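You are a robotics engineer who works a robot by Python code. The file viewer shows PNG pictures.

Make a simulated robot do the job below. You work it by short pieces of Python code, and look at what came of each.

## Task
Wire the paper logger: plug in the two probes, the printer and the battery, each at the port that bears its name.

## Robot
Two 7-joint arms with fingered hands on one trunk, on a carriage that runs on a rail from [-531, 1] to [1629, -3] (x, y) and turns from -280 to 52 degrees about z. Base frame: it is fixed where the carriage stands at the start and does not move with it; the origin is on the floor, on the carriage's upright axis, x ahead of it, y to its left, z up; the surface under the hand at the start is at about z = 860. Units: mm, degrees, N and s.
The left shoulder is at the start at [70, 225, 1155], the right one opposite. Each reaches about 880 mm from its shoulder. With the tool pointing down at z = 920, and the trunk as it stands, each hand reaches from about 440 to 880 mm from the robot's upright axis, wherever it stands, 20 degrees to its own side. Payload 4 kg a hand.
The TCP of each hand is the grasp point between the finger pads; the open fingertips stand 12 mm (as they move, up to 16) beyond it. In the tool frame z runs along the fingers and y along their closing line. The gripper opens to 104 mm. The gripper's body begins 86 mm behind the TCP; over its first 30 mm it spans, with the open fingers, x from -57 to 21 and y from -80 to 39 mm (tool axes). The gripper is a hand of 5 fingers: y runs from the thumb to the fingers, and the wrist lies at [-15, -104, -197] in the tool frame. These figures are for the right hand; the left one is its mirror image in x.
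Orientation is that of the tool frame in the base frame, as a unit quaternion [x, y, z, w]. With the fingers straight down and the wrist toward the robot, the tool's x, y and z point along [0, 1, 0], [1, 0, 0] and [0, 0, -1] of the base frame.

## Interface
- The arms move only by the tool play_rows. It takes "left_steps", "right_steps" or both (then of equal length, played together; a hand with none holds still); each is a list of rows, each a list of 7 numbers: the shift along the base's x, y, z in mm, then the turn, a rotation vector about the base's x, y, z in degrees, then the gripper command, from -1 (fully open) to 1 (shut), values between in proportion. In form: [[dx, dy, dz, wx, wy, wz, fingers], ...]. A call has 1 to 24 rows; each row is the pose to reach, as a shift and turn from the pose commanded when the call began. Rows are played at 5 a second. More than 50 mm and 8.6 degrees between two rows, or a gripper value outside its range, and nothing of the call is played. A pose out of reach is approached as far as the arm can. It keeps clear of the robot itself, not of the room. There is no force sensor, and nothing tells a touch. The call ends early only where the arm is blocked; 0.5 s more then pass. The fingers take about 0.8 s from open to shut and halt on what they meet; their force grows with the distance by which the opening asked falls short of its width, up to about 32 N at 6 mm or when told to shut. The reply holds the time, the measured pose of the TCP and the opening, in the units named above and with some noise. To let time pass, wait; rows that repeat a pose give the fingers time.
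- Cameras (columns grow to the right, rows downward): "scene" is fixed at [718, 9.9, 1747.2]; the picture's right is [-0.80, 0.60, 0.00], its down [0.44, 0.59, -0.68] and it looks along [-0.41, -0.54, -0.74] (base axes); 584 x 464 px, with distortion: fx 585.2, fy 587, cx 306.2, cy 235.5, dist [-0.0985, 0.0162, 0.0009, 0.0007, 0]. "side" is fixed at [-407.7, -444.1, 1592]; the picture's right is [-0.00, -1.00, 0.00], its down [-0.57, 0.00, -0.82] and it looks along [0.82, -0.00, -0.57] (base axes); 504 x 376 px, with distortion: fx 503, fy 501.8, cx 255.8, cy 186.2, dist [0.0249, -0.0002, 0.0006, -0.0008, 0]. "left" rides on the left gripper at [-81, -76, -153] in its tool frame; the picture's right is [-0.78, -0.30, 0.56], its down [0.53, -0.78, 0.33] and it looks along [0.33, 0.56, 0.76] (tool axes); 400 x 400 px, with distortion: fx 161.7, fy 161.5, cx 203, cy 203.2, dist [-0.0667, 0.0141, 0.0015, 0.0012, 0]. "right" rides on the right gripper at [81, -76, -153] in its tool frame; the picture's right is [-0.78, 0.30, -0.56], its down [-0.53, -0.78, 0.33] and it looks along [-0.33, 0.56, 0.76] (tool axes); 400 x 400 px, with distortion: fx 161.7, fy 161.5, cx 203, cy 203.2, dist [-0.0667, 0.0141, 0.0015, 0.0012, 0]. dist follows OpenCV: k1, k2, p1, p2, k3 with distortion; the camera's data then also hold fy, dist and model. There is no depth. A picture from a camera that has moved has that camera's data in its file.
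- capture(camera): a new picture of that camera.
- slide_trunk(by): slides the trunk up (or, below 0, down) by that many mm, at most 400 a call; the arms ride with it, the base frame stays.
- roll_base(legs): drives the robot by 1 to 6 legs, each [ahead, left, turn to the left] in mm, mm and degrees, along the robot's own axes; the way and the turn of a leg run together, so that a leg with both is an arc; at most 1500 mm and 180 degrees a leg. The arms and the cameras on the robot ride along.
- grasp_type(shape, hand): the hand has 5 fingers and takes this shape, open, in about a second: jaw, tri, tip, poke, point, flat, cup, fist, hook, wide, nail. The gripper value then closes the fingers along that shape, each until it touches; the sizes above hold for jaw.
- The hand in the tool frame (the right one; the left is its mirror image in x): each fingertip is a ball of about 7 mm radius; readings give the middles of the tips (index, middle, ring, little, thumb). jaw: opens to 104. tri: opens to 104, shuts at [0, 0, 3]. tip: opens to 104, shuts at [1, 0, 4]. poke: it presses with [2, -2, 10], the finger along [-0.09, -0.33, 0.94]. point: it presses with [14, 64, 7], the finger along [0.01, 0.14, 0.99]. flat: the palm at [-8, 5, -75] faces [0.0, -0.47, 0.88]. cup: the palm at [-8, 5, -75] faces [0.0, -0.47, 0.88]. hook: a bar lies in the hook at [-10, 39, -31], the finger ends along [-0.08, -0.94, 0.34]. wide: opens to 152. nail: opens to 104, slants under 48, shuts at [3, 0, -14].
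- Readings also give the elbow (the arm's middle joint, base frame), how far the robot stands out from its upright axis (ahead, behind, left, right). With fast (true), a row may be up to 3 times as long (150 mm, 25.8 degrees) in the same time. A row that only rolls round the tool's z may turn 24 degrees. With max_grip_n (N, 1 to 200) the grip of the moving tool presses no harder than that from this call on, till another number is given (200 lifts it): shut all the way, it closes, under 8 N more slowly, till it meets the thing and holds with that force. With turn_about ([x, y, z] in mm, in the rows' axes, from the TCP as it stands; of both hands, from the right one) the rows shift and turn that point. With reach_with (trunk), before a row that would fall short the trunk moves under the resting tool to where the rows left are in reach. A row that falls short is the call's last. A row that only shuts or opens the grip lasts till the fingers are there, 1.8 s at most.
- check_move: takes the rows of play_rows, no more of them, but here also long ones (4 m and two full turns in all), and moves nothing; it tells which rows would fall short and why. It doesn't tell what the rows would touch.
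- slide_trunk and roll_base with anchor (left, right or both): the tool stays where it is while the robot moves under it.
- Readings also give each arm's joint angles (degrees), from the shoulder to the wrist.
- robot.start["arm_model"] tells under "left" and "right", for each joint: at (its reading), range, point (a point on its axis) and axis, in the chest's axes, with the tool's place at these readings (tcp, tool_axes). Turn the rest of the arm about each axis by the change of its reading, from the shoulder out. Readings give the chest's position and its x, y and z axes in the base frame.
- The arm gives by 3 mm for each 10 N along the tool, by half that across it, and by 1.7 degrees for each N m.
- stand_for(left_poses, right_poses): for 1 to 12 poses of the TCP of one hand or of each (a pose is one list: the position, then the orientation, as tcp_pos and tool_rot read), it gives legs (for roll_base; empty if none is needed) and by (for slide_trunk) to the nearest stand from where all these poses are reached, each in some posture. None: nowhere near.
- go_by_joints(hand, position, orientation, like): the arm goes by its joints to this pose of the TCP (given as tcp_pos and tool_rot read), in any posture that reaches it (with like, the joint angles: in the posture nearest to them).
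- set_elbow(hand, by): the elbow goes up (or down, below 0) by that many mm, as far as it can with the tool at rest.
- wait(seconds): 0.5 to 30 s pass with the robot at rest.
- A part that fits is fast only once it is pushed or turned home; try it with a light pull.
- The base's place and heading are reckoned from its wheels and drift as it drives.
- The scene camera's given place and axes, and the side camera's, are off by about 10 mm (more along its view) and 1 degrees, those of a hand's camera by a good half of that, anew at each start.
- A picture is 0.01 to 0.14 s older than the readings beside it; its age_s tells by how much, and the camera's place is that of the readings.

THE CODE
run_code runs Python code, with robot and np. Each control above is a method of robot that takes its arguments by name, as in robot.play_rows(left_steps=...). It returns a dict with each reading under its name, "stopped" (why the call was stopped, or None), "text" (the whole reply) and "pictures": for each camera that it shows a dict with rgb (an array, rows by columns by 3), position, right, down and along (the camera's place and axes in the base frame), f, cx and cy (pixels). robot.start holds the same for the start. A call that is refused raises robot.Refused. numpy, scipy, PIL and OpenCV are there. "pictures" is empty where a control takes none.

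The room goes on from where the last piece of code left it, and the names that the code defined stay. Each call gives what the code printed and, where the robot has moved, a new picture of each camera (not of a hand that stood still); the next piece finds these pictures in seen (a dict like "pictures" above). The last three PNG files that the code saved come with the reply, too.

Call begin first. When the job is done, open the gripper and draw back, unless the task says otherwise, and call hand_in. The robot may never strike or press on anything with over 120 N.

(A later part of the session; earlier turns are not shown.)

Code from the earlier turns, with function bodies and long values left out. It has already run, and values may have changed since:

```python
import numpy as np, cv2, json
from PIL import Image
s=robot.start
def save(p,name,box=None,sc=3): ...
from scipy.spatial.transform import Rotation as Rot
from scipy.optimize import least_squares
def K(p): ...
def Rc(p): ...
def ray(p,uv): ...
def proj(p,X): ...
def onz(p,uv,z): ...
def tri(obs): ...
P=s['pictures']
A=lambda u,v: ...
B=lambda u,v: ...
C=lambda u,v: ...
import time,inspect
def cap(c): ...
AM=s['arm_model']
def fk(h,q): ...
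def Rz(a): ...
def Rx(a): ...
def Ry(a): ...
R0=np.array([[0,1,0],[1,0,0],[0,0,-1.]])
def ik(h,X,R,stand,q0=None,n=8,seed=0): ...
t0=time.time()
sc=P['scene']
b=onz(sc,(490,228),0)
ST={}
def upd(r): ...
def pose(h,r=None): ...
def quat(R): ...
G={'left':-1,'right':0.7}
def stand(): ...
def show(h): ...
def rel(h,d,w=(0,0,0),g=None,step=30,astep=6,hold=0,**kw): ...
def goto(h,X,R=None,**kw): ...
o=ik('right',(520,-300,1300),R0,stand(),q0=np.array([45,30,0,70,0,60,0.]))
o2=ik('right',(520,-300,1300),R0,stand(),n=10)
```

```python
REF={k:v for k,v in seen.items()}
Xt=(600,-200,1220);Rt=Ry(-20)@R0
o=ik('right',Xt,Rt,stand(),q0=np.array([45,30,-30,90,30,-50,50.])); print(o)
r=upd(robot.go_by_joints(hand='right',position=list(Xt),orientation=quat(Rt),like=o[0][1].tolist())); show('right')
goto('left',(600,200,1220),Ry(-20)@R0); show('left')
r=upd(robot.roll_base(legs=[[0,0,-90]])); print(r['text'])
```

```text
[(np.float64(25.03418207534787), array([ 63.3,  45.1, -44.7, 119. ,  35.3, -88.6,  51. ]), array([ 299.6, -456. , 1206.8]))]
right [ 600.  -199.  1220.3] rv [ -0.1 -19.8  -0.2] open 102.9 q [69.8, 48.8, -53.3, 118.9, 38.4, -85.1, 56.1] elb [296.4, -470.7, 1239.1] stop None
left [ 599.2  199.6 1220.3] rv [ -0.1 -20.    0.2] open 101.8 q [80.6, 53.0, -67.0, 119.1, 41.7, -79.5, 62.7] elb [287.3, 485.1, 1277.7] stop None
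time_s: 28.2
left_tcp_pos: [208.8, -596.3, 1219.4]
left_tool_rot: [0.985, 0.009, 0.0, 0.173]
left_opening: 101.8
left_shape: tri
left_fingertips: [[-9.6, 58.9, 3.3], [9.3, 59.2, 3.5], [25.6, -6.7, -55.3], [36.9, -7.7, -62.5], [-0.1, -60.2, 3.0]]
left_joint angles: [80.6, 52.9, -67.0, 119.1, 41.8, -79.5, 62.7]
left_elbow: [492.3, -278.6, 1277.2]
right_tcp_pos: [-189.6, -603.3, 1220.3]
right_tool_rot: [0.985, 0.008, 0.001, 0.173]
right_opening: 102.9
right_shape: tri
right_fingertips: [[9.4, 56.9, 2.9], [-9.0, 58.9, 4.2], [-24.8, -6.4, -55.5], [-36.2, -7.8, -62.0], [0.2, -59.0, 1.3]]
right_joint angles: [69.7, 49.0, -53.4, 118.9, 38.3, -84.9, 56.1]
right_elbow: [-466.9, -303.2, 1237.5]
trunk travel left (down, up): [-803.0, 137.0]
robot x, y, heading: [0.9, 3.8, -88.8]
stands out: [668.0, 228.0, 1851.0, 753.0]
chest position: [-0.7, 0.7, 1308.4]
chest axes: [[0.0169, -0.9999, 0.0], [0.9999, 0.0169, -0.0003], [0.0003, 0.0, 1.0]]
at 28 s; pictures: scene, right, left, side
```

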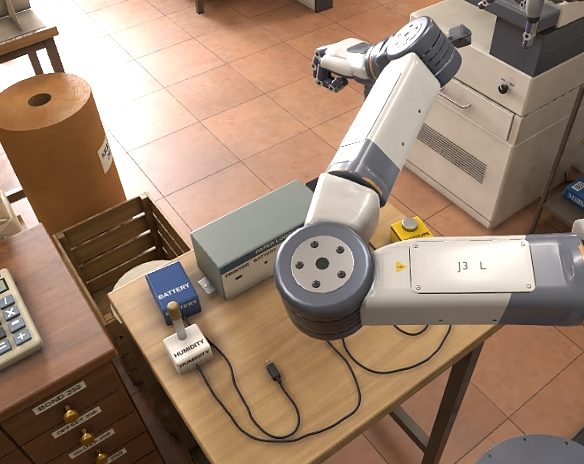

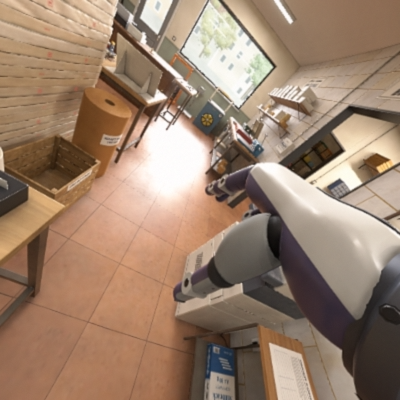

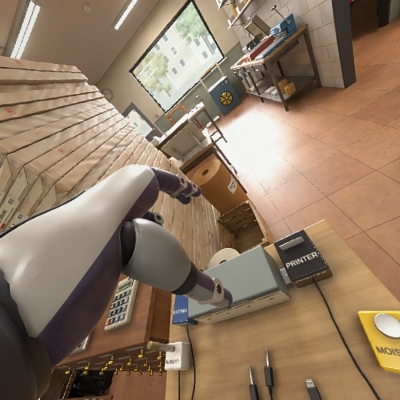

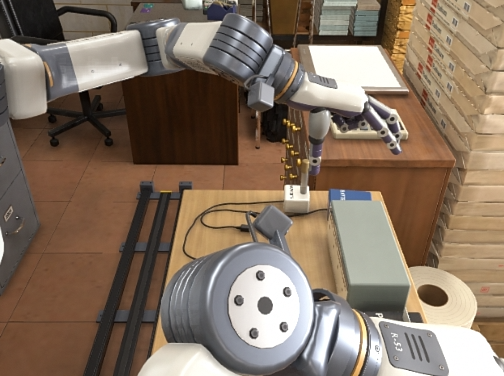

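```python
def rows_to(h,X,R,n=8):
    X0,Rn=pose(h); w=np.degrees(Rot.from_matrix(R@Rn.T).as_rotvec()); d=np.array(X)-X0
    return [[float(v) for v in [*(d*(i+1)/n),*(w*(i+1)/n),G[h]]] for i in range(n)]
c=robot.check_move(left_steps=rows_to('left',(330,-420,1060),R0)); print(c['text'][:600]); print([k for k in c])
G['left']=0.3
goto('left',(330,-420,1060),R0); show('left')
```

```text
every row is in reach
left fingertips at the last pose, as now bent (base frame): [[388.0, -429.0, 1057.0], [389.0, -411.0, 1056.0], [323.0, -395.0, 1116.0], [322.0, -384.0, 1123.0], [270.0, -420.0, 1059.0]]
['stopped', 'text', 'every row is in reach', 'left fingertips at the last pose, as now bent (base frame)', 'pictures']
left [ 328.5 -419.3 1060.2] rv [ 0.1 -0.2  0. ] open 34.8 q [97.9, 56.8, -108.8, 124.9, 71.8, -111.8, 155.5] elb [503.2, -266.6, 1326.5] stop None
at 32 s; pictures: scene, left, side
```

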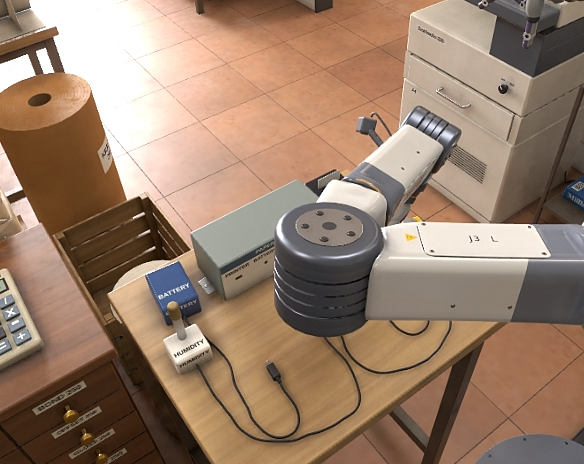

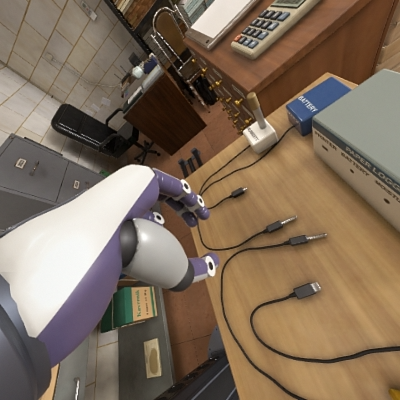

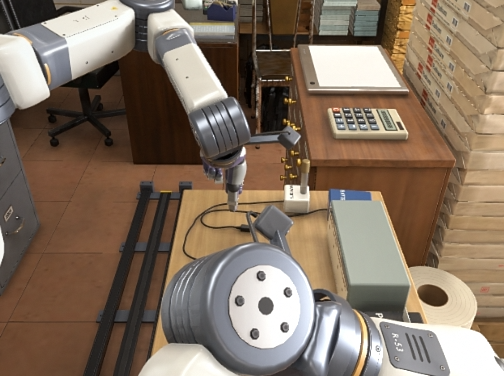

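```python
BOX={'table':((20,-790,700),(660,-265,860)),'logger':((195,-720,860),(465,-600,962)),'bat':((495,-735,860),(590,-615,925)),
'hum':((520,-590,860),(605,-515,1000)),'prn':((70,-725,860),(185,-610,945)),'moi':((35,-560,860),(125,-465,915)),'cab':((690,-1000,0),(1700,-500,1000))}
def handpts(h):
    pts=[[8,20,4,8],[-8,20,4,8],[0,-20,4,8],[8,45,-25,10],[-10,45,-25,10],[0,-35,-25,11],[10,50,-50,12],[-10,50,-50,12],[-30,25,-40,12],[-45,20,-45,12],[-25,-7,-55,9],[-37,-8,-62,9],
         [5,30,-85,20],[-40,25,-85,20],[0,-35,-70,22],[-15,-30,-115,42],[-15,-70,-155,45],[-15,-104,-197,55],[81,-76,-153,28],[45,-90,-175,20]]
    pts=np.array(pts,float)
    if h=='left': pts[:,0]*=-1
    return pts
def clear(h,X,R):
    p=handpts(h); W=p[:,:3]@R.T+X; best=(1e9,None)
    for k,(lo,hi) in BOX.items():
        d=np.linalg.norm(np.maximum(0,np.maximum(np.array(lo)-W,W-np.array(hi))),axis=1)-p[:,3]
        if d.min()<best[0]: best=(round(d.min(),1),k,int(d.argmin()))
    return best
def safe_goto(h,X,R,margin=15,**kw):
    X0,Rn=pose(h); w=Rot.from_matrix(R@Rn.T).as_rotvec(); X=np.array(X,float)
    cl=min(clear(h,X0+(X-X0)*t,Rot.from_rotvec(w*t).as_matrix()@Rn) for t in np.linspace(0.1,1,15))
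    if cl[0]<margin: print('too close',cl); return None
    c=robot.check_move(**{h+'_steps':rows_to(h,X,R)})
    if not c['text'].startswith('every row is in reach'): print('reach:',c['text'][:300]); return None
    return goto(h,X,R,**kw)
safe_goto('left',(340,-450,960),R0); show('left')
r=upd(robot.set_elbow(hand='left',by=-200)); show('left')
p=cap('left'); print(p['r'].keys()); print(p['position'],p['age_s'])
save(p,'a.png',(150,100,400,400),4)
```

```text
left [ 339.7 -447.3  959.4] rv [-0.1  0.1 -0.2] open 34.8 q [87.4, 52.7, -114.0, 113.7, 61.1, -100.3, 154.8] elb [489.6, -282.1, 1284.1] stop None
left [ 339.4 -447.5  959.8] rv [-0.1  0.2  0. ] open 34.8 q [58.7, 54.5, -78.8, 113.4, 47.0, -114.5, 143.9] elb [494.5, -245.6, 1201.0] stop None
dict_keys(['stopped', 'taken'])
[ 263.8 -529.7 1113. ] 0.032
at 35 s; pictures: scene, left, side, a.png
```

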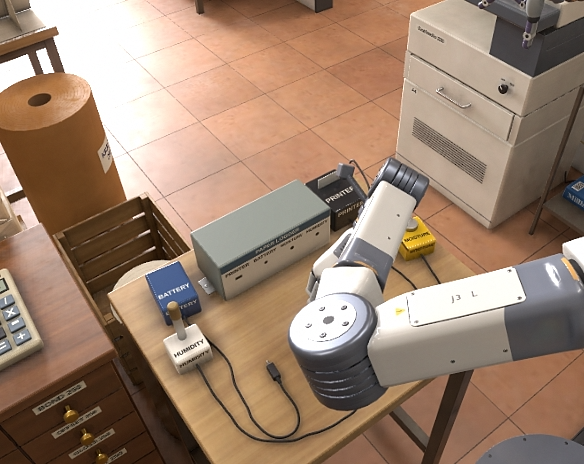

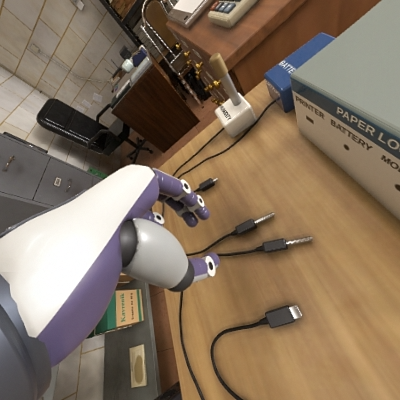

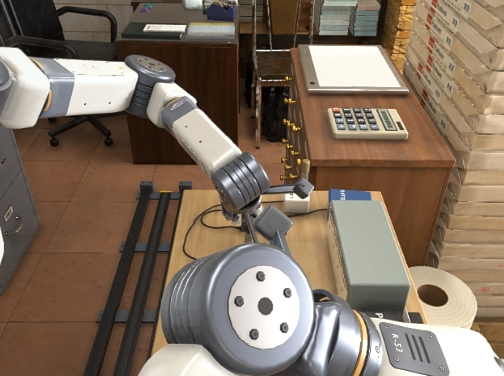

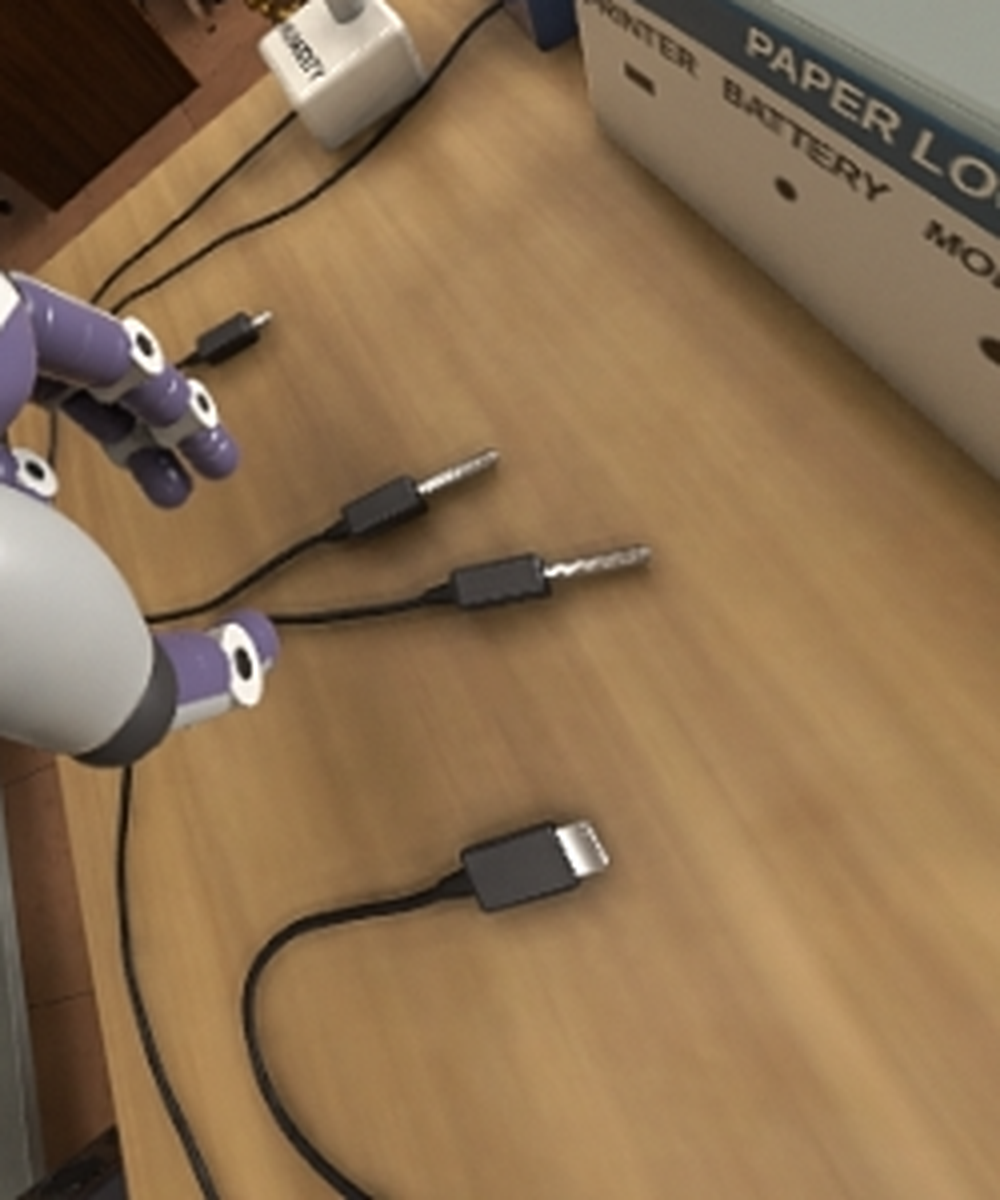

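```python
for stand_ in [(0,-89,1310),(0,-89,1400),(-80,-89,1310),(-80,-89,1400),(-120,-80,1380),(-50,-100,1380)]:
    print(stand_)
    q0=np.array([10,5,10,100,-30,-90,70.])
    for X in [(470,-430,870),(240,-450,870),(238,-590,910),(422,-590,910),(240,-450,980)]:
        o=ik('left',X,R0,stand_,q0=q0)
        print('  ',X,*(o[0] if o else [None]))
```

```text
(0, -89, 1310)
   (470, -430, 870) 21.729402418722742 [  7.9   2.3  21.2 101.8 -34.6 -93.3  60.4] [ 247.9 -130.9  976.3]
   (240, -450, 870) 6.943377135558364 [   7.   -10.2   -7.7  101.   -48.7 -108.1   81.9] [ 164.7 -127.6  980.7]
   (238, -590, 910) 4.570505853697668 [  33.4   -4.   -12.6   72.6  -35.  -110.4   90.2] [ 201.6 -269.4 1037.9]
   (422, -590, 910) 18.374563596071823 [ 33.2   4.6   8.3  72.7 -37.3 -96.6  71.8] [ 259.9 -267.4 1037.4]
   (240, -450, 980) 1.4210854715202004e-14 [  14.2  -19.    -3.6  112.   -63.1 -115.    62.5] [ 116.2 -166.2 1003.6]
(0, -89, 1400)
   (470, -430, 870) 30.29968453774383 [  3.4   9.4  12.6  88.2 -27.5 -84.7  76.9] [ 286.8 -104.2 1067. ]
   (240, -450, 870) 14.816105610146124 [   6.    -3.7  -12.5   87.4  -39.1 -100.2   96.9] [ 201.  -121.1 1064.8]
   (238, -590, 910) 15.107316761715069 [ 32.8  -0.7 -19.5  58.9 -26.1 -99.9 102.7] [ 218.6 -266.3 1124.6]
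   (422, -590, 910) 28.8626273871118 [ 31.4   7.3   3.3  59.  -32.2 -86.1  83.5] [ 273.9 -257.7 1122.5]
   (240, -450, 980) 5.351852716200298 [   7.9  -11.6   -6.9  103.5  -50.9 -109.6   78.5] [ 156.6 -132.4 1073.3]
(-80, -89, 1310)
   (470, -430, 870) 26.90707523464323 [ 11.1   9.   28.6  94.3 -28.9 -88.1  55.4] [ 210.1 -146.8  985.3]
   (240, -450, 870) 11.831839587312444 [   7.1   -5.8    2.1  103.1  -44.5 -103.2   74.2] [ 113.4 -128.2  976.7]
   (238, -590, 910) 11.56166465108636 [  32.    -2.7   -0.1   75.   -40.6 -103.4   79.4] [ 133.4 -263.2 1032.5]
   (422, -590, 910) 25.966601794126632 [ 36.3   8.9  16.9  66.5 -37.4 -89.   65.6] [ 208.  -278.9 1051.4]
   (240, -450, 980) 3.9448122523997142 [  16.   -13.5    6.7  114.2  -57.2 -111.1   54.9] [  70.8 -177.7  997.2]
(-80, -89, 1400)
   (470, -430, 870) 37.0209311312622 [  6.7  14.2  20.4  80.5 -23.7 -78.   70.3] [ 237.3 -121.3 1076.5]
   (240, -450, 870) 19.896891978809393 [  4.9   0.8  -3.7  89.5 -36.  -95.1  89.5] [ 150.3 -114.7 1062.9]
   (238, -590, 910) 20.576925889908125 [ 30.5   2.2  -8.   61.7 -31.  -94.4  93. ] [ 159.5 -255.6 1117.3]
   (422, -590, 910) 34.88149823565832 [ 34.8  11.9  11.   51.6 -32.7 -78.3  77.5] [ 223.5 -270.1 1138.4]
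   (240, -450, 980) 10.235192592344816 [   8.2   -7.3    3.1  105.6  -46.6 -104.8   70.8] [ 105.2 -134.7 1068.9]
(-120, -80, 1380)
   (470, -430, 870) 37.59259697129964 [ 17.   15.8  10.7  72.4 -22.4 -77.4  68.5] [ 228.3 -125.3 1073.8]
   (240, -450, 870) 19.87908000335389 [ 11.5   1.4  -9.9  85.4 -33.8 -95.1  86. ] [ 133.6 -114.8 1050.8]
   (238, -590, 910) 21.86642029383195 [ 39.8   2.7 -22.9  52.4 -20.4 -93.1  95.4] [ 162.3 -256.5 1130.4]
   (422, -590, 910) 32.123586057547975 [ 48.3  14.1 -14.3  34.1 -17.1 -74.7  84.1] [ 235.6 -272.3 1174.1]
   (240, -450, 980) 10.178133348030187 [  14.7   -6.8   -2.2  100.4  -44.6 -104.8   67.5] [  91.3 -140.4 1058.6]
(-50, -100, 1380)
   (470, -430, 870) 32.774745250093176 [ -3.1  11.9  33.8  92.8 -22.5 -82.2  67.8] [ 239.1 -120.9 1049.1]
   (240, -450, 870) 16.81630442775119 [ -1.7  -1.9   7.4 100.5 -39.1 -98.2  86.7] [ 149.1 -115.8 1039.7]
   (238, -590, 910) 18.572212259737867 [ 23.1  -1.8  12.3  77.  -43.8 -96.4  83. ] [ 126.5 -256.1 1075. ]
   (422, -590, 910) 29.368449474421794 [ 23.6  13.9  24.   70.1 -33.  -85.6  71.9] [ 222.1 -269.6 1086.8]
   (240, -450, 980) 8.037018882281643 [   4.7  -10.    13.2  115.7  -50.7 -107.    66.7] [  97.7 -144.4 1047. ]
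at 35 s; pictures: none, as the robot has not moved
```

```python
safe_goto('left',(400,-480,1060),Rz(-45)@R0); show('left')
upd(robot.slide_trunk(by=90)); upd(robot.roll_base(legs=[[0,-80,0]])); print(stand(),ST['robot x, y, heading']); show('left')
Xt=(380,-470,1080);Rt=Rz(-10)@Rx(-20)@R0
o=ik('left',Xt,Rt,stand(),q0=np.array([10,5,10,100,-30,-90,70.])); print(o)
r=upd(robot.go_by_joints(hand='left',position=list(Xt),orientation=quat(Rt),like=o[0][1].tolist())); show('left')
```

```text
left [ 403.2 -481.6 1061.4] rv [  0.2  -0.1 -45.2] open 34.8 q [68.4, 75.5, -75.1, 122.1, 45.3, -88.4, 91.1] elb [552.2, -163.2, 1273.3] stop None
(-78.2, -89.0, 1395.5) [-76.4, 0.4, -89.0]
left [ 325.2 -482.3 1151.3] rv [ -0.2   0.2 -45.2] open 34.8 q [69.1, 75.6, -75.8, 122.4, 45.4, -88.3, 91.6] elb [472.5, -158.4, 1363.6] stop None
[(np.float64(19.872284206877097), array([  8.1,   8.6,  21. , 120.3, -16.8, -95.1,  58.3]), array([ 207. , -130.5, 1066.3]))]
left [ 380.2 -469.3 1079.5] rv [-20.1   1.7 -10. ] open 34.2 q [4.7, 17.4, 16.2, 120.2, -10.5, -96.8, 67.8] elb [252.9, -108.9, 1078.0] stop None
at 44 s; pictures: scene, right, left, side
```

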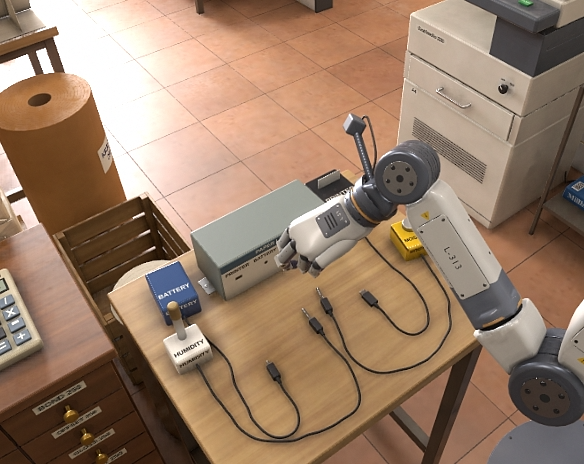

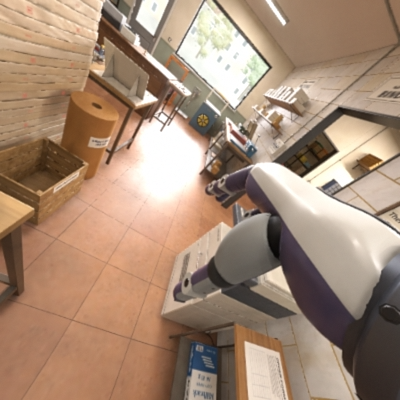

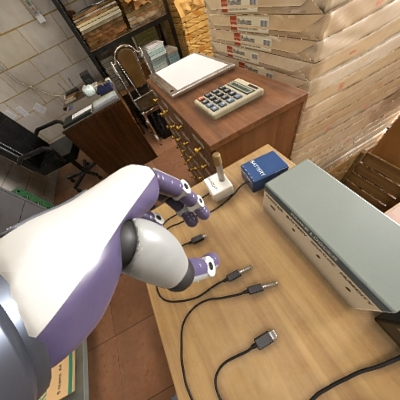

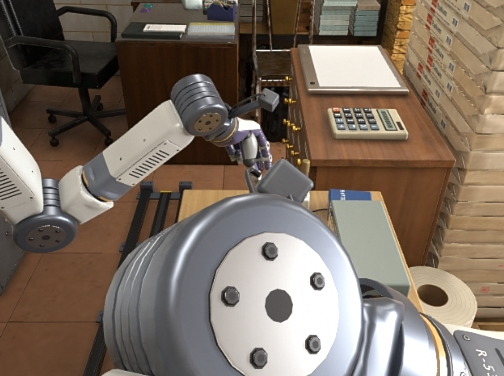

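```python
safe_goto('right',(-250,-560,1050),Rx(-10)@Rz(-90)@R0); show('right')
def fkb(h,r):
    p,R,_=fk(h,r[h+'_joint angles']); Cx=np.array(r['chest axes']).T
    return Cx@p+np.array(r['chest position']),Cx@R
for i in range(4):
    r=upd(robot.wait(seconds=0.5)); p=cap('left')
    print(r['left_tcp_pos'],r['left_tool_rot'],r['chest position'],r['robot x, y, heading'],r['chest axes'][0],fkb('left',r)[0],p['position'],p['along']*1000)
for i in range(6):
    r=rel('left',(0,0,0) if i<2 else (3*(-1)**i,0,0)); p=cap('left')
    print(r['left_tcp_pos'],r['left_tool_rot'],r['chest position'],r['robot x, y, heading'],r['chest axes'][0],fkb('left',r)[0],p['position'],p['along']*1000)
```

```text
right [-249.8 -559.8 1049.7] rv [ -7.8  -8.1 -90. ] open 102.9 q [44.1, 47.2, -65.6, 114.6, 15.3, -70.5, 68.7] elb [-540.5, -256.2, 1226.4] stop None
[380.4, -469.8, 1079.6] [0.755, 0.632, -0.133, 0.114] [-80.8, 0.8, 1397.2] [-76.4, 0.4, -89.0] [0.0168, -0.9999, -0.0001] [ 379.2 -469.3 1079.7] [ 299.6 -480.3 1250.1] [ 557.7  -48.4 -828.7]
[380.4, -469.7, 1079.6] [0.755, 0.632, -0.133, 0.114] [-80.8, 0.9, 1397.2] [-76.4, 0.4, -89.0] [0.0168, -0.9999, 0.0] [ 379.2 -469.2 1079.7] [ 299.6 -480.3 1250.2] [ 557.7  -48.4 -828.6]
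[380.4, -469.7, 1079.6] [0.755, 0.632, -0.133, 0.114] [-80.8, 0.9, 1397.2] [-76.4, 0.4, -89.0] [0.0168, -0.9999, 0.0] [ 379.2 -469.2 1079.7] [ 299.5 -480.2 1250.2] [ 557.7  -48.4 -828.6]
[380.4, -469.7, 1079.6] [0.755, 0.632, -0.133, 0.114] [-80.8, 0.9, 1397.2] [-76.4, 0.4, -89.0] [0.0168, -0.9999, 0.0] [ 379.2 -469.2 1079.7] [ 299.5 -480.2 1250.2] [ 557.7  -48.4 -828.6]
[380.4, -469.7, 1079.6] [0.755, 0.632, -0.133, 0.114] [-80.8, 0.9, 1397.2] [-76.4, 0.4, -89.0] [0.0168, -0.9999, 0.0] [ 379.2 -469.2 1079.7] [ 299.5 -480.2 1250.2] [ 557.7  -48.4 -828.6]
[380.4, -469.7, 1079.6] [0.755, 0.632, -0.133, 0.114] [-80.8, 0.9, 1397.2] [-76.4, 0.4, -89.0] [0.0168, -0.9999, 0.0] [ 379.2 -469.2 1079.7] [ 299.5 -480.2 1250.2] [ 557.7  -48.4 -828.6]
[381.6, -469.9, 1079.5] [0.755, 0.632, -0.134, 0.113] [-80.8, 0.9, 1397.2] [-76.4, 0.4, -89.0] [0.0168, -0.9999, 0.0] [ 382.1 -469.8 1080.7] [ 300.6 -480.5 1250.4] [ 558.6  -47.1 -828.1]
[379.2, -470.8, 1079.3] [0.755, 0.632, -0.133, 0.114] [-80.9, 0.9, 1397.2] [-76.4, 0.4, -89.0] [0.0168, -0.9999, 0.0] [ 379.3 -469.2 1080.5] [ 299.  -480.4 1251.6] [ 557.9  -49.2 -828.4]
[382.1, -470.1, 1080.0] [0.755, 0.632, -0.134, 0.113] [-80.8, 0.9, 1397.2] [-76.4, 0.4, -89.0] [0.0168, -0.9999, 0.0] [ 381.4 -469.7 1080.2] [ 302.4 -480.8 1249.7] [ 558.2  -49.3 -828.3]
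[380.0, -469.9, 1079.8] [0.755, 0.632, -0.133, 0.114] [-80.9, 0.9, 1397.2] [-76.4, 0.4, -89.0] [0.0168, -0.9999, 0.0] [ 378.9 -469.2 1079.4] [ 300.6 -480.  1250.8] [ 558.3  -46.1 -828.3]
at 51 s; pictures: scene, right, side
```

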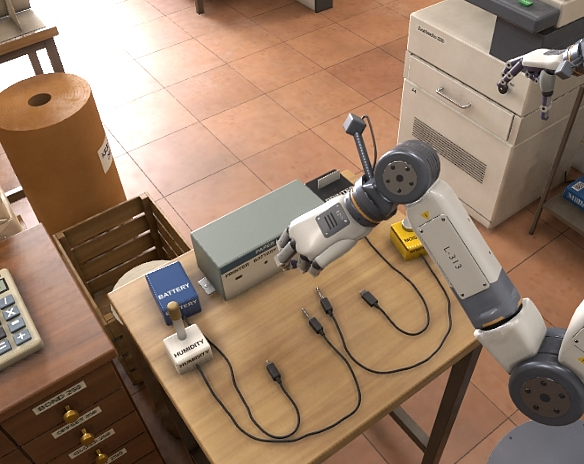

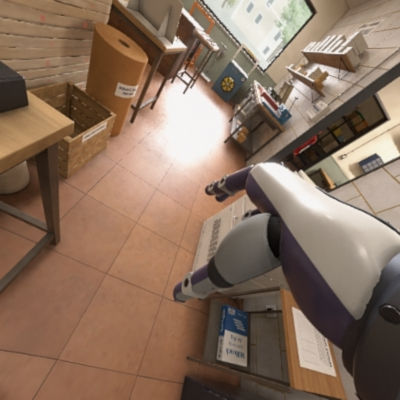

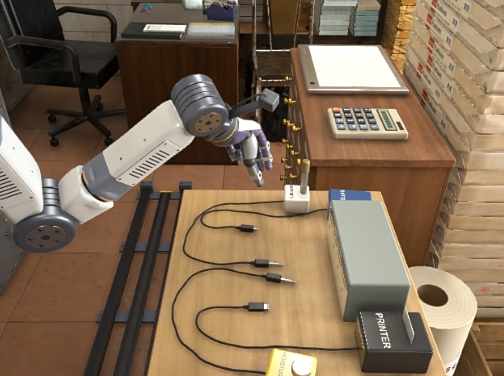

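```python
V=[]
def view(h='left',tag=''):
    upd(robot.wait(seconds=0.5)); p=cap(h); p['tcp']=pose(h); p['fk']=fkb(h,ST); p['h']=h; p['tag']=tag; p['tips']=ST[h+'_fingertips']; V.append(p); return p
poses=[((420,-450,960),Rx(-20)@R0),((440,-470,915),Rx(-10)@R0),((380,-470,915),Rx(-20)@R0),((310,-470,915),Rx(-20)@R0),((250,-480,915),Rx(-20)@R0),
((250,-430,915),R0),((320,-430,915),R0),((400,-420,915),R0),((470,-420,915),R0),((440,-500,920),Rz(-30)@Rx(-20)@R0),((360,-520,920),Rz(-30)@Rx(-20)@R0),((290,-520,920),Rz(-30)@Rx(-20)@R0),
((300,-520,930),Rz(-60)@Rx(-10)@R0),((380,-520,930),Rz(-60)@Rx(-10)@R0),((400,-530,940),Rx(-25)@Rz(-80)@R0),((330,-530,940),Rx(-25)@Rz(-80)@R0),
((340,-520,960),Rx(-40)@R0),((420,-530,930),Rx(-40)@R0),((420,-560,920),Rx(-10)@R0),((360,-560,920),R0),((300,-560,920),R0),((240,-560,920),Rx(-10)@R0),((340,-450,1000),Rx(-15)@R0)]
for X,R in poses:
    r=safe_goto('left',X,R,margin=10)
    if r is None: print('skip',X); continue
    view(); 
    if r['stopped']: break
show('left'); print(len(V))
def sheet(L,name,cols=4,sc=1):
    ims=[p['rgb'] if isinstance(p,dict) else p for p in L]
    while len(ims)%cols: ims.append(ims[0]*0)
    save(np.vstack([np.hstack(ims[i:i+cols]) for i in range(0,len(ims),cols)]),name,sc=sc)
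sheet(V[:12],'a.png');sheet(V[12:],'b.png')
```

```text
left [ 338.  -449.2 1000.1] rv [-15.3  -0.2   0.2] open 34.2 q [-0.1, 20.3, 0.8, 114.6, -17.3, -100.6, 90.6] elb [264.4, -84.1, 1074.5] stop None
23
at 92 s; pictures: scene, left, side, a.png, b.png
```

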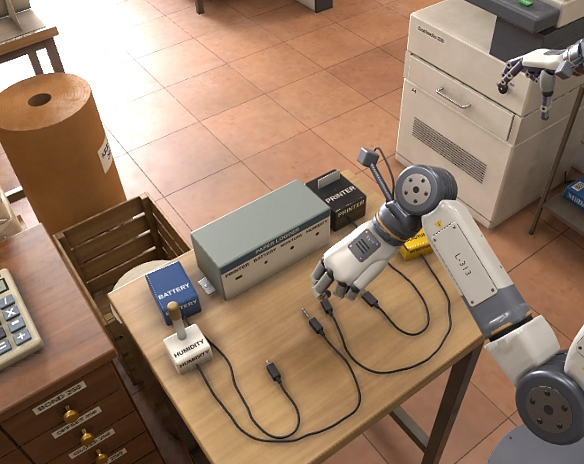

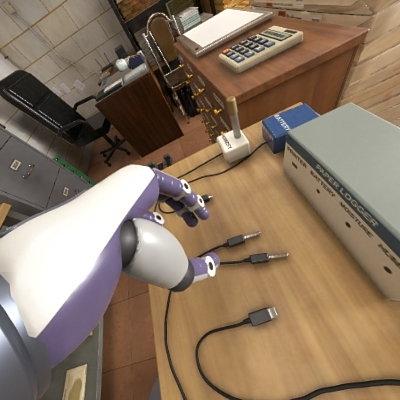

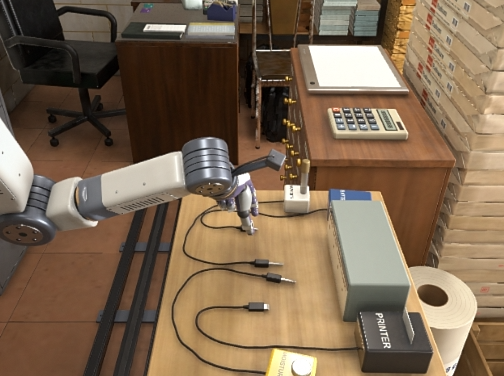

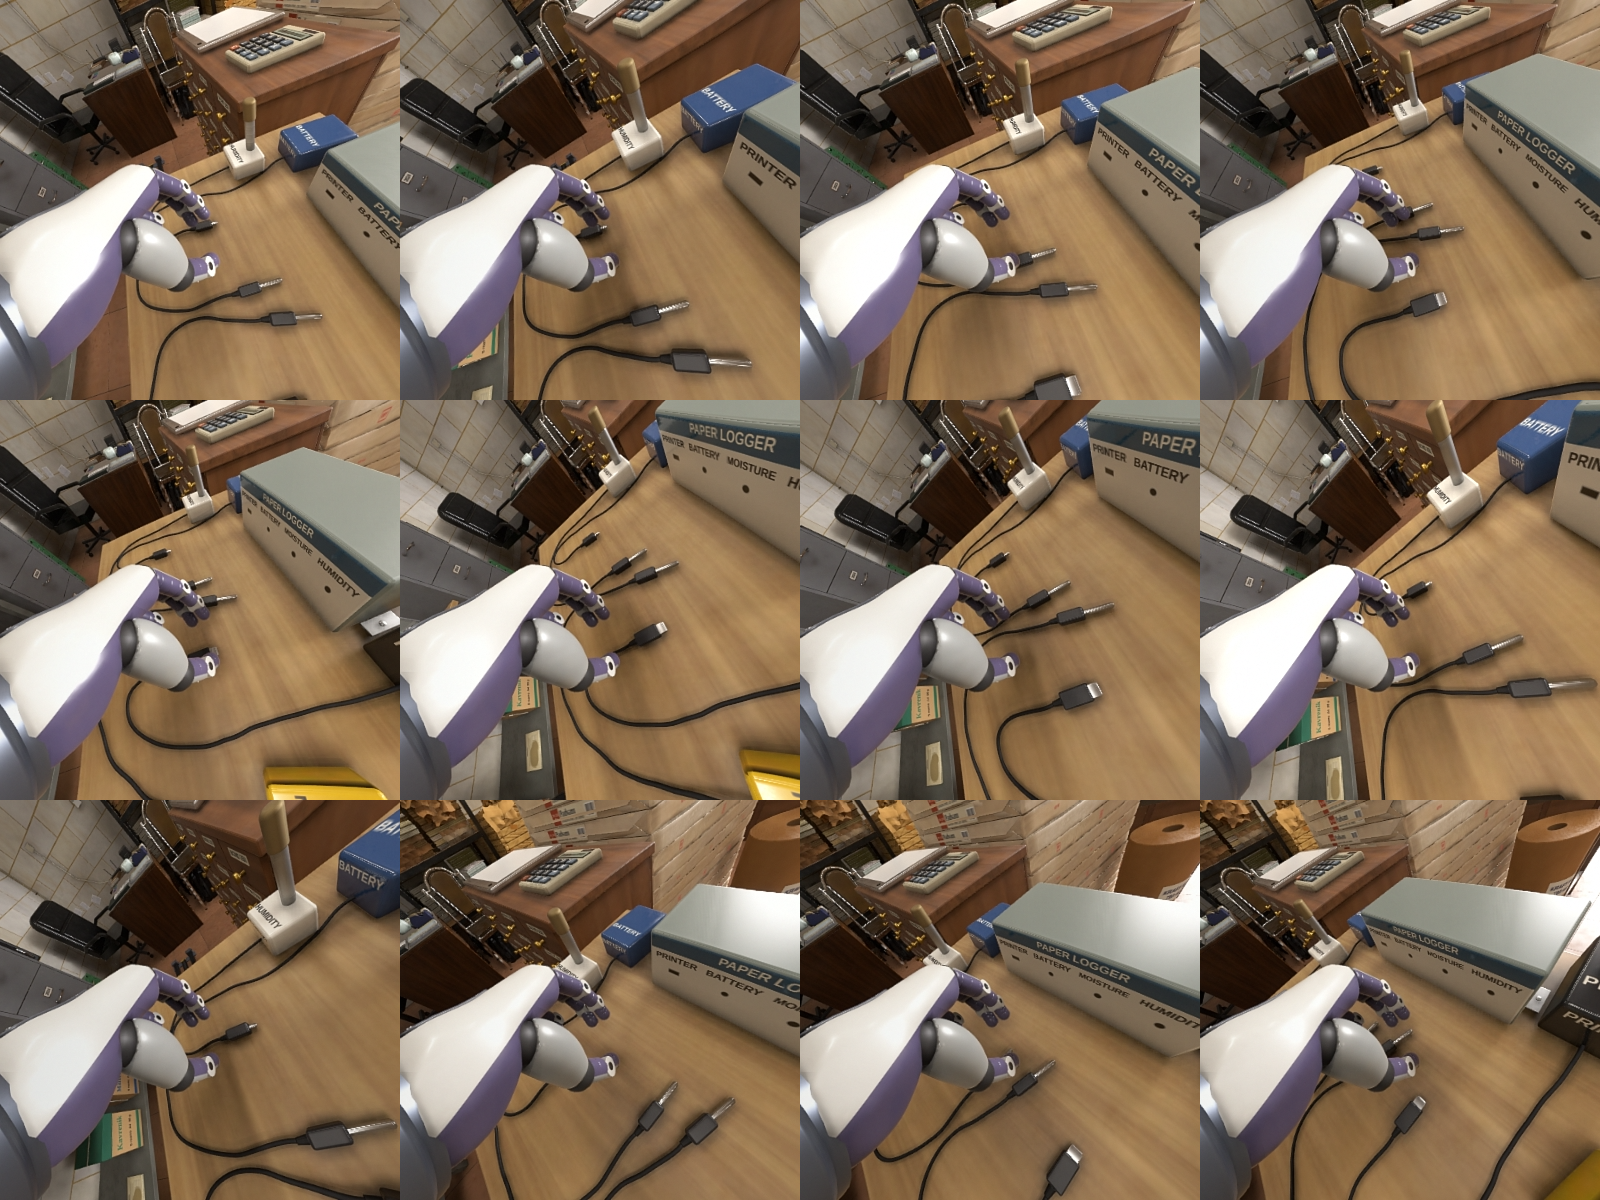

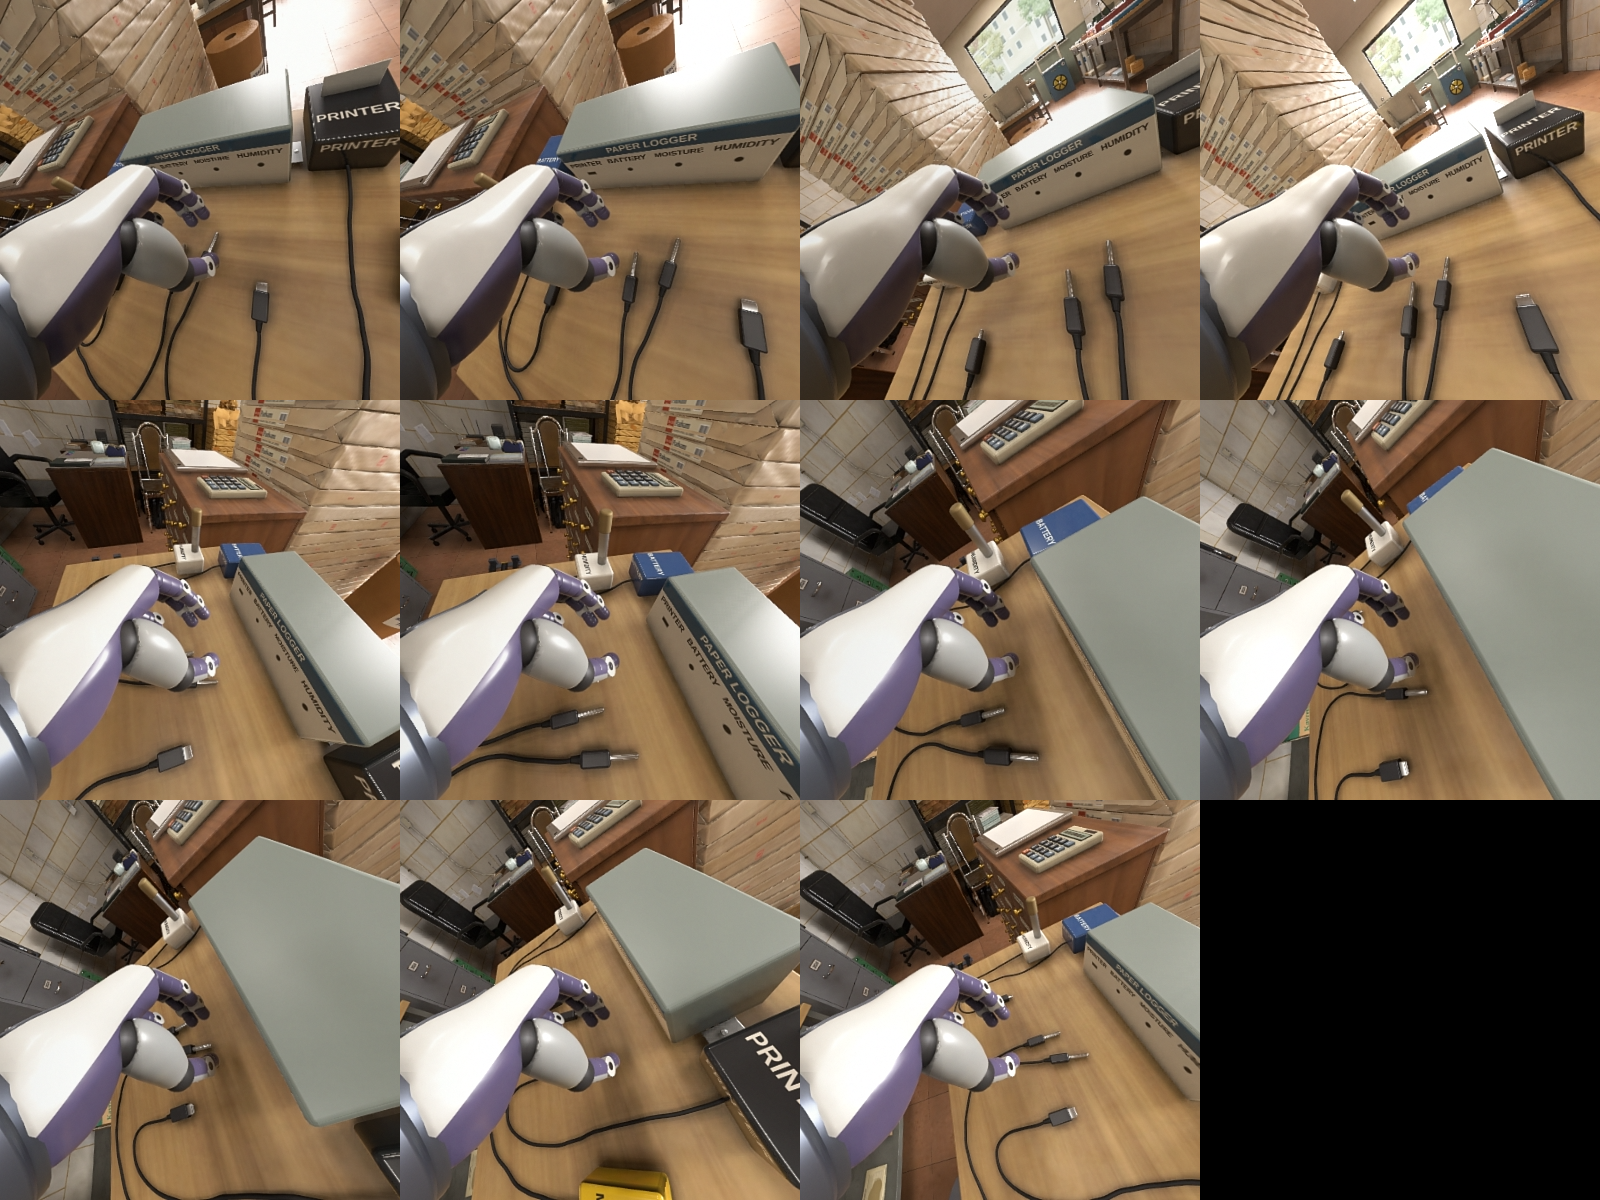

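```python
import scipy.sparse as sp, scipy.sparse.linalg as spl
print(cv2.__version__)
MASK={'left':np.full((400,400),255,np.uint8)}
cv2.fillPoly(MASK['left'],[np.array([[0,222],[60,195],[140,158],[195,170],[222,215],[232,255],[232,290],[190,300],[120,300],[62,375],[55,400],[0,400]])],0)
MASK['right']=MASK['left'][:,::-1].copy()
try: sift=cv2.SIFT_create(contrastThreshold=0.015,enable_precise_upscale=True)
except Exception as e: print(e); sift=cv2.SIFT_create(contrastThreshold=0.015)
def undist(p,uv):
    return cv2.undistortPointsIter(np.array(uv,float).reshape(-1,1,2),K(p),np.array(p['dist'],float),None,None,(3,30,1e-9))[:,0]
def feats(p):
    g=cv2.cvtColor(p['rgb'],cv2.COLOR_RGB2GRAY); kp,d=sift.detectAndCompute(g,MASK[p['h']])
    d=np.sqrt(d/(d.sum(1,keepdims=True)+1e-9)).astype(np.float32)
    p['kp']=np.array([k.pt for k in kp]); p['ks']=np.array([k.size for k in kp]); p['des']=d; p['n']=undist(p,p['kp'])
for p in V: feats(p)
print([len(p['kp']) for p in V])
def cpose(p):
    return (p['Rw'],p['C']) if 'Rw' in p else (Rc(p),np.array(p['position'],float))
def bear(p):
    b=np.c_[p['n'],np.ones(len(p['n']))]@cpose(p)[0]; return b/np.linalg.norm(b,axis=1,keepdims=True)
def match(a,b,tol):
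    ba,bb=bear(a),bear(b); t=cpose(b)[1]-cpose(a)[1]; t/=np.linalg.norm(t)
    n=np.cross(t,ba); n/=np.linalg.norm(n,axis=1,keepdims=True)
    ok=(abs(n@bb.T)<tol)&((ba@t)[:,None]>(bb@t)[None]-tol)&(np.cross(t,ba)@np.cross(t,bb).T>0)
    D=np.sqrt(np.maximum(0,2-2*a['des']@b['des'].T)); D[~ok]=9
    j=D.argmin(1); i=np.arange(len(j)); d1=D[i,j]; d2=np.partition(D,1,axis=1)[:,1]
    g=(d1<0.42)&(d1<0.75*d2)&(D.argmin(0)[j]==i); return list(zip(i[g],j[g]))
def tracks(VV,tol):
    par={}
    def f(x):
        while par.setdefault(x,x)!=x: par[x]=par[par[x]]; x=par[x]
        return x
    for a in range(len(VV)):
        for b in range(a+1,len(VV)):
            for i,j in match(VV[a],VV[b],tol): par[f((a,i))]=f((b,j))
    T={}
    for x in list(par): T.setdefault(f(x),[]).append(x)
    out=[]
    for t in T.values():
        d={}
        bad=False
        for a,i in t:
            if a in d and np.linalg.norm(VV[a]['kp'][i]-VV[a]['kp'][d[a]])>1.5: bad=True
            d[a]=i
        if len(d)>=3 and not bad: out.append([(a,VV[a]['n'][i],max(1,VV[a]['ks'][i]/3)*0.35) for a,i in d.items()])
    return out
def tri_n(VV,t):
    A_=np.zeros((3,3));b=np.zeros(3)
    for a,n,_ in t:
        R,Cc=cpose(VV[a]); d=R.T@np.r_[n,1]; d/=np.linalg.norm(d); M=np.eye(3)-np.outer(d,d); A_+=M;b+=M@Cc
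    return np.linalg.solve(A_+1e-9*np.eye(3),b)
def skew(v):
    S=np.zeros(v.shape[:-1]+(3,3)); S[...,0,1]=-v[...,2];S[...,0,2]=v[...,1];S[...,1,0]=v[...,2];S[...,1,2]=-v[...,0];S[...,2,0]=-v[...,1];S[...,2,1]=v[...,0]; return S
HE={'left':np.zeros(6),'right':np.zeros(6)}   # rot (rad, cam axes), shift (mm, cam axes)
def prior(p):
    R=Rc(p); e=HE[p['h']]; return Rot.from_rotvec(e[:3]).as_matrix()@R, np.array(p['position'],float)+R.T@e[3:]
def BA(VV,T,iters=12,sp_=0.7,sr=0.12,verbose=True):
    X=np.array([tri_n(VV,t) for t in T])
    keep=[i for i,t in enumerate(T) if all((cpose(VV[a])[0]@(X[i]-cpose(VV[a])[1]))[2]>30 for a,_,_ in t) and np.linalg.norm(X[i])<6000]
    T=[T[i] for i in keep]; X=X[keep]
    ci=np.array([a for t in T for a,_,_ in t]); pi=np.array([i for i,t in enumerate(T) for _ in t]); ob=np.array([n for t in T for _,n,_ in t]); sg=np.array([w for t in T for _,_,w in t])
    nv=len(VV); N=12+6*nv+3*len(T); hi={'left':0,'right':6}
    for p in VV:
        if 'Rw' not in p: p['Rw'],p['C']=prior(p)
    for it in range(iters):
        Rs=np.array([p['Rw'] for p in VV])[ci]; Cs=np.array([p['C'] for p in VV])[ci]
        c=np.einsum('nij,nj->ni',Rs,X[pi]-Cs); z=np.maximum(c[:,2],10); r=(c[:,:2]/z[:,None]-ob)*161.6
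        e=np.linalg.norm(r,axis=1)/sg; k=max(1.2,8*0.6**it); w=1/sg/np.sqrt(1+(e/k)**2)
        Jp=np.zeros((len(ci),2,3)); Jp[:,0,0]=Jp[:,1,1]=1/z; Jp[:,:,2]=-c[:,:2]/z[:,None]**2; Jp*=161.6*w[:,None,None]
        JX=Jp@Rs; Jall=np.concatenate([-Jp@skew(c),-JX,JX],2)
        cols=np.concatenate([12+6*ci[:,None]+np.arange(6),12+6*nv+3*pi[:,None]+np.arange(3)],1)
        J=sp.csr_matrix((Jall.ravel(),(np.repeat(np.arange(2*len(ci)),9),np.repeat(cols,2,0).ravel())),shape=(2*len(ci),N))
        J2=sp.lil_matrix((6*nv+12,N)); r2=np.zeros(6*nv+12); dev=[]
        for a,p in enumerate(VV):
            Rp,Cp=prior(p); dr=Rot.from_matrix(p['Rw']@Rp.T).as_rotvec(); dc=p['C']-Cp; dev.append(np.r_[np.degrees(Rp.T@dr),dc])
            wr=1/np.radians(sr); wp=1/sp_; o=hi[p['h']]
            r2[6*a:6*a+6]=np.r_[dr*wr,dc*wp]
            J2[6*a:6*a+3,12+6*a:15+6*a]=np.eye(3)*wr; J2[6*a+3:6*a+6,15+6*a:18+6*a]=np.eye(3)*wp
            J2[6*a:6*a+3,o:o+3]=-np.eye(3)*wr; J2[6*a+3:6*a+6,o+3:o+6]=-Rc(p).T*wp
        wh=np.tile([1/np.radians(1)]*3+[1/6]*3,2); J2[6*nv:,:12]=np.diag(wh); r2[6*nv:]=np.r_[HE['left'],HE['right']]*wh
        Jf=sp.vstack([J,J2.tocsr()]); rf=np.r_[(r*w[:,None]).ravel(),r2]
        H=(Jf.T@Jf).tocsc(); H=H+sp.diags(np.r_[np.zeros(12+6*nv),np.full(3*len(T),1e-5)]); dx=-spl.spsolve(H,Jf.T@rf)
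        HE['left']+=dx[:6];HE['right']+=dx[6:12]
        for a,p in enumerate(VV):
            p['Rw']=Rot.from_rotvec(dx[12+6*a:15+6*a]).as_matrix()@p['Rw']; p['C']=p['C']+dx[15+6*a:18+6*a]
        X=X+dx[12+6*nv:].reshape(-1,3)
    if verbose:
        print('tracks',len(T),'obs',len(ci),'median px',np.median(np.linalg.norm(r,axis=1)).round(3))
        for h in HE: print(h,np.degrees(HE[h][:3]).round(3).tolist(),HE[h][3:].round(2).tolist())
        print('dev sd',np.std(dev,0).round(2).tolist())
    return T,X,np.array(dev)
t0=time.time()
T=tracks(V,0.03); T,X,dev=BA(V,T); 
T=tracks(V,0.007); T,X,dev=BA(V,T); print(time.time()-t0)
print(dev.round(2).tolist())
```

```text
4.12.0
[660, 512, 549, 504, 496, 475, 488, 476, 469, 683, 594, 627, 613, 607, 794, 760, 707, 757, 438, 398, 339, 493, 602]
tracks 852 obs 4349 median px 0.331
left [-0.107, -0.049, 0.475] [0.79, 1.17, 19.16]
right [0.0, 0.0, 0.0] [0.0, 0.0, 0.0]
dev sd [0.05, 0.04, 0.05, 0.61, 0.38, 0.75]
tracks 898 obs 4595 median px 0.313
left [-0.087, -0.065, 0.458] [0.75, 1.11, 19.21]
right [0.0, 0.0, 0.0] [0.0, 0.0, 0.0]
dev sd [0.06, 0.05, 0.05, 0.68, 0.37, 0.73]
17.086218118667603
[[-0.05, 0.01, 0.06, -0.18, 0.15, 0.23], [-0.05, 0.04, 0.0, 0.66, 0.18, -0.75], [-0.11, -0.05, 0.03, -0.31, -0.24, -1.58], [-0.02, -0.03, -0.0, 0.27, 0.31, -0.62], [-0.01, 0.03, -0.06, 0.95, 0.48, 0.88], [-0.02, 0.02, 0.01, -0.11, 0.75, 0.15], [-0.09, 0.04, 0.03, -1.56, 0.31, -1.0], [-0.0, 0.01, 0.08, 0.01, -0.36, 0.97], [0.07, 0.06, 0.04, -0.37, 0.05, -0.13], [-0.05, 0.0, -0.02, -0.09, 0.41, 1.1], [0.02, 0.01, 0.05, 0.57, -0.48, 0.13], [0.05, -0.03, 0.02, -0.87, -0.67, -0.51], [0.08, -0.13, -0.1, 0.7, -0.13, -0.22], [-0.0, -0.07, -0.01, -0.4, 0.56, 0.74], [-0.04, -0.03, -0.04, -0.34, -0.42, -0.5], [-0.06, 0.09, -0.05, 0.02, 0.11, -0.17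], [0.05, -0.08, 0.04, -0.1, 0.03, 0.26], [-0.08, 0.01, 0.03, 1.1, -0.25, -0.36], [0.05, 0.04, -0.05, 1.03, 0.1, 0.85], [0.05, 0.07, -0.08, -1.13, -0.06, 0.59], [0.03, -0.01, -0.01, 0.55, -0.31, -0.42], [0.14, 0.01, -0.01, 0.4, 0.11, 1.18], [-0.08, -0.03, 0.07, -0.81, -0.65, -0.84]]
at 92 s; pictures: none, as the robot has not moved
```

```python
def cam(p):
    R,Cc=(p['Rw'],p['C']) if 'Rw' in p else prior(p)
    q=dict(p); q['right'],q['down'],q['along']=R; q['position']=Cc; return q
def camtool(h):
    L=[p for p in V if p['h']==h]
    Rs=[prior(p)[0]@p['tcp'][1] for p in L]; Cs=[p['tcp'][1].T@(prior(p)[1]-p['tcp'][0]) for p in L]
    return Rot.from_matrix(np.array(Rs)).mean().as_matrix(),np.mean(Cs,0),np.std(Cs,0)
print(camtool('left'))
def incam(p,R,Cc):
    q=dict(p); q['right'],q['down'],q['along']=R; q['position']=Cc; return q
def crop(p,box,sc):
    x0,y0,x1,y1=box; im=np.array(Image.fromarray(p['rgb']).crop(box).resize(((x1-x0)*sc,(y1-y0)*sc),Image.BICUBIC))
    return im,(lambda uv:(np.array(uv)-[x0,y0]+.5)*sc-.5)
p=V[7]; Rt,Ct,_=camtool('left'); q=incam(p,Rt,Ct)
im,f=crop(p,(140,160,260,300),8)
tips=np.mean([v['tips'] for v in V],0)
for t in tips[[0,1,4]]:
    uv=f(proj(q,t)[0]); cv2.circle(im,tuple(uv.round().astype(int)),int(8*7*161.6/(Rt@(t-Ct))[2]),(0,255,0),1)
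    uv=f(proj(incam(p,Rc(p)@p['tcp'][1],np.array([-81,-76,-153.])),t)[0]); cv2.circle(im,tuple(uv.round().astype(int)),4,(255,0,0),-1)
Image.fromarray(im).save('a.png')
m=(abs(X[:,1]+607)<20)&(X[:,0]>210)&(X[:,0]<450)&(X[:,2]>890)&(X[:,2]<955)
F=X[m]; Am=np.c_[np.ones(len(F)),F[:,0]-330,F[:,2]-910]
co=least_squares(lambda c:Am@c-F[:,1],[-607,0,0],loss='cauchy',f_scale=.5); print(len(F),co.x.round(4).tolist(),np.median(abs(co.fun)))
m=(abs(X[:,2]-860)<15)&(X[:,0]>100)&(X[:,0]<640)&(X[:,1]<-280)&(X[:,1]>-600); print(np.sort(X[m][:,2]))
def rect(p,O,U,W,nu,nw,res):
    q=cam(p); g=np.array(O)+np.arange(nu)[None,:,None]*res*np.array(U)+np.arange(nw)[:,None,None]*res*np.array(W)
    c=(g-q['position'])@Rc(q).T; z=np.maximum(c[...,2],1); x=c[...,0]/z;y=c[...,1]/z; r2=x*x+y*y; k1,k2,p1,p2,_=q['dist']
    d=1+k1*r2+k2*r2*r2; u=(x*d+2*p1*x*y+p2*(r2+2*x*x))*q['f']+q['cx']; v=(y*d+p1*(r2+2*y*y)+2*p2*x*y)*q['fy']+q['cy']
    u=u.astype(np.float32);v=v.astype(np.float32)
    im=cv2.remap(p['rgb'].astype(np.float32),u,v,cv2.INTER_CUBIC)
    ok=(u>1)&(v>1)&(u<p['rgb'].shape[1]-2)&(v<p['rgb'].shape[0]-2)&(c[...,2]>10)
    if p.get('h') in MASK: ok&=cv2.remap(MASK[p['h']],u,v,cv2.INTER_NEAREST)>0
    return im,ok,u,v
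a,b,c_=co.x; U=np.array([-1,-b,0]);U/=np.linalg.norm(U); O=np.array([470,a+b*140,965])
ims=[np.clip(rect(p,O,U,(0,0,-1),560,160,.5)[0],0,255).astype(np.uint8) for p in [V[i] for i in (2,3,4,5,6,9,10,11,13,14,16,17)]]
sheet(ims,'b.png',cols=2,sc=1.3)
```

```text
(array([[-0.8, -0.3,  0.6],
       [ 0.5, -0.8,  0.3],
       [ 0.3,  0.6,  0.8]]), array([ -75.1,  -67.4, -136.5]), array([0.8, 0.9, 1. ]))
43 [-620.484, 0.005, -0.0209] 0.5935976822930797
[845.  849.3 851.  851.5 852.8 853.8 853.9 854.4 854.5 854.8 854.8 855.5 855.5 855.6 855.8 856.9 856.9 857.4 857.4 857.5 857.6 857.7 858.1 858.2 858.6 858.8
 858.8 858.9 859.1 859.6 859.8 859.8 859.9 859.9 860.  860.  860.1 860.6 860.6 860.8 861.2 861.7 862.5 862.5 862.9 863.3 863.4 863.4 863.6 864.1 864.1 864.1
 864.7 864.9 865.  865.2 865.2 865.4 865.5 865.6 865.7 866.6 866.7 866.8 866.9 867.1 867.2 867.3 868.4 868.4 868.6 868.9 869.6 869.8 870.5 871.1 871.1 873.1
 873.4]
at 92 s; pictures: a.png, b.png
```

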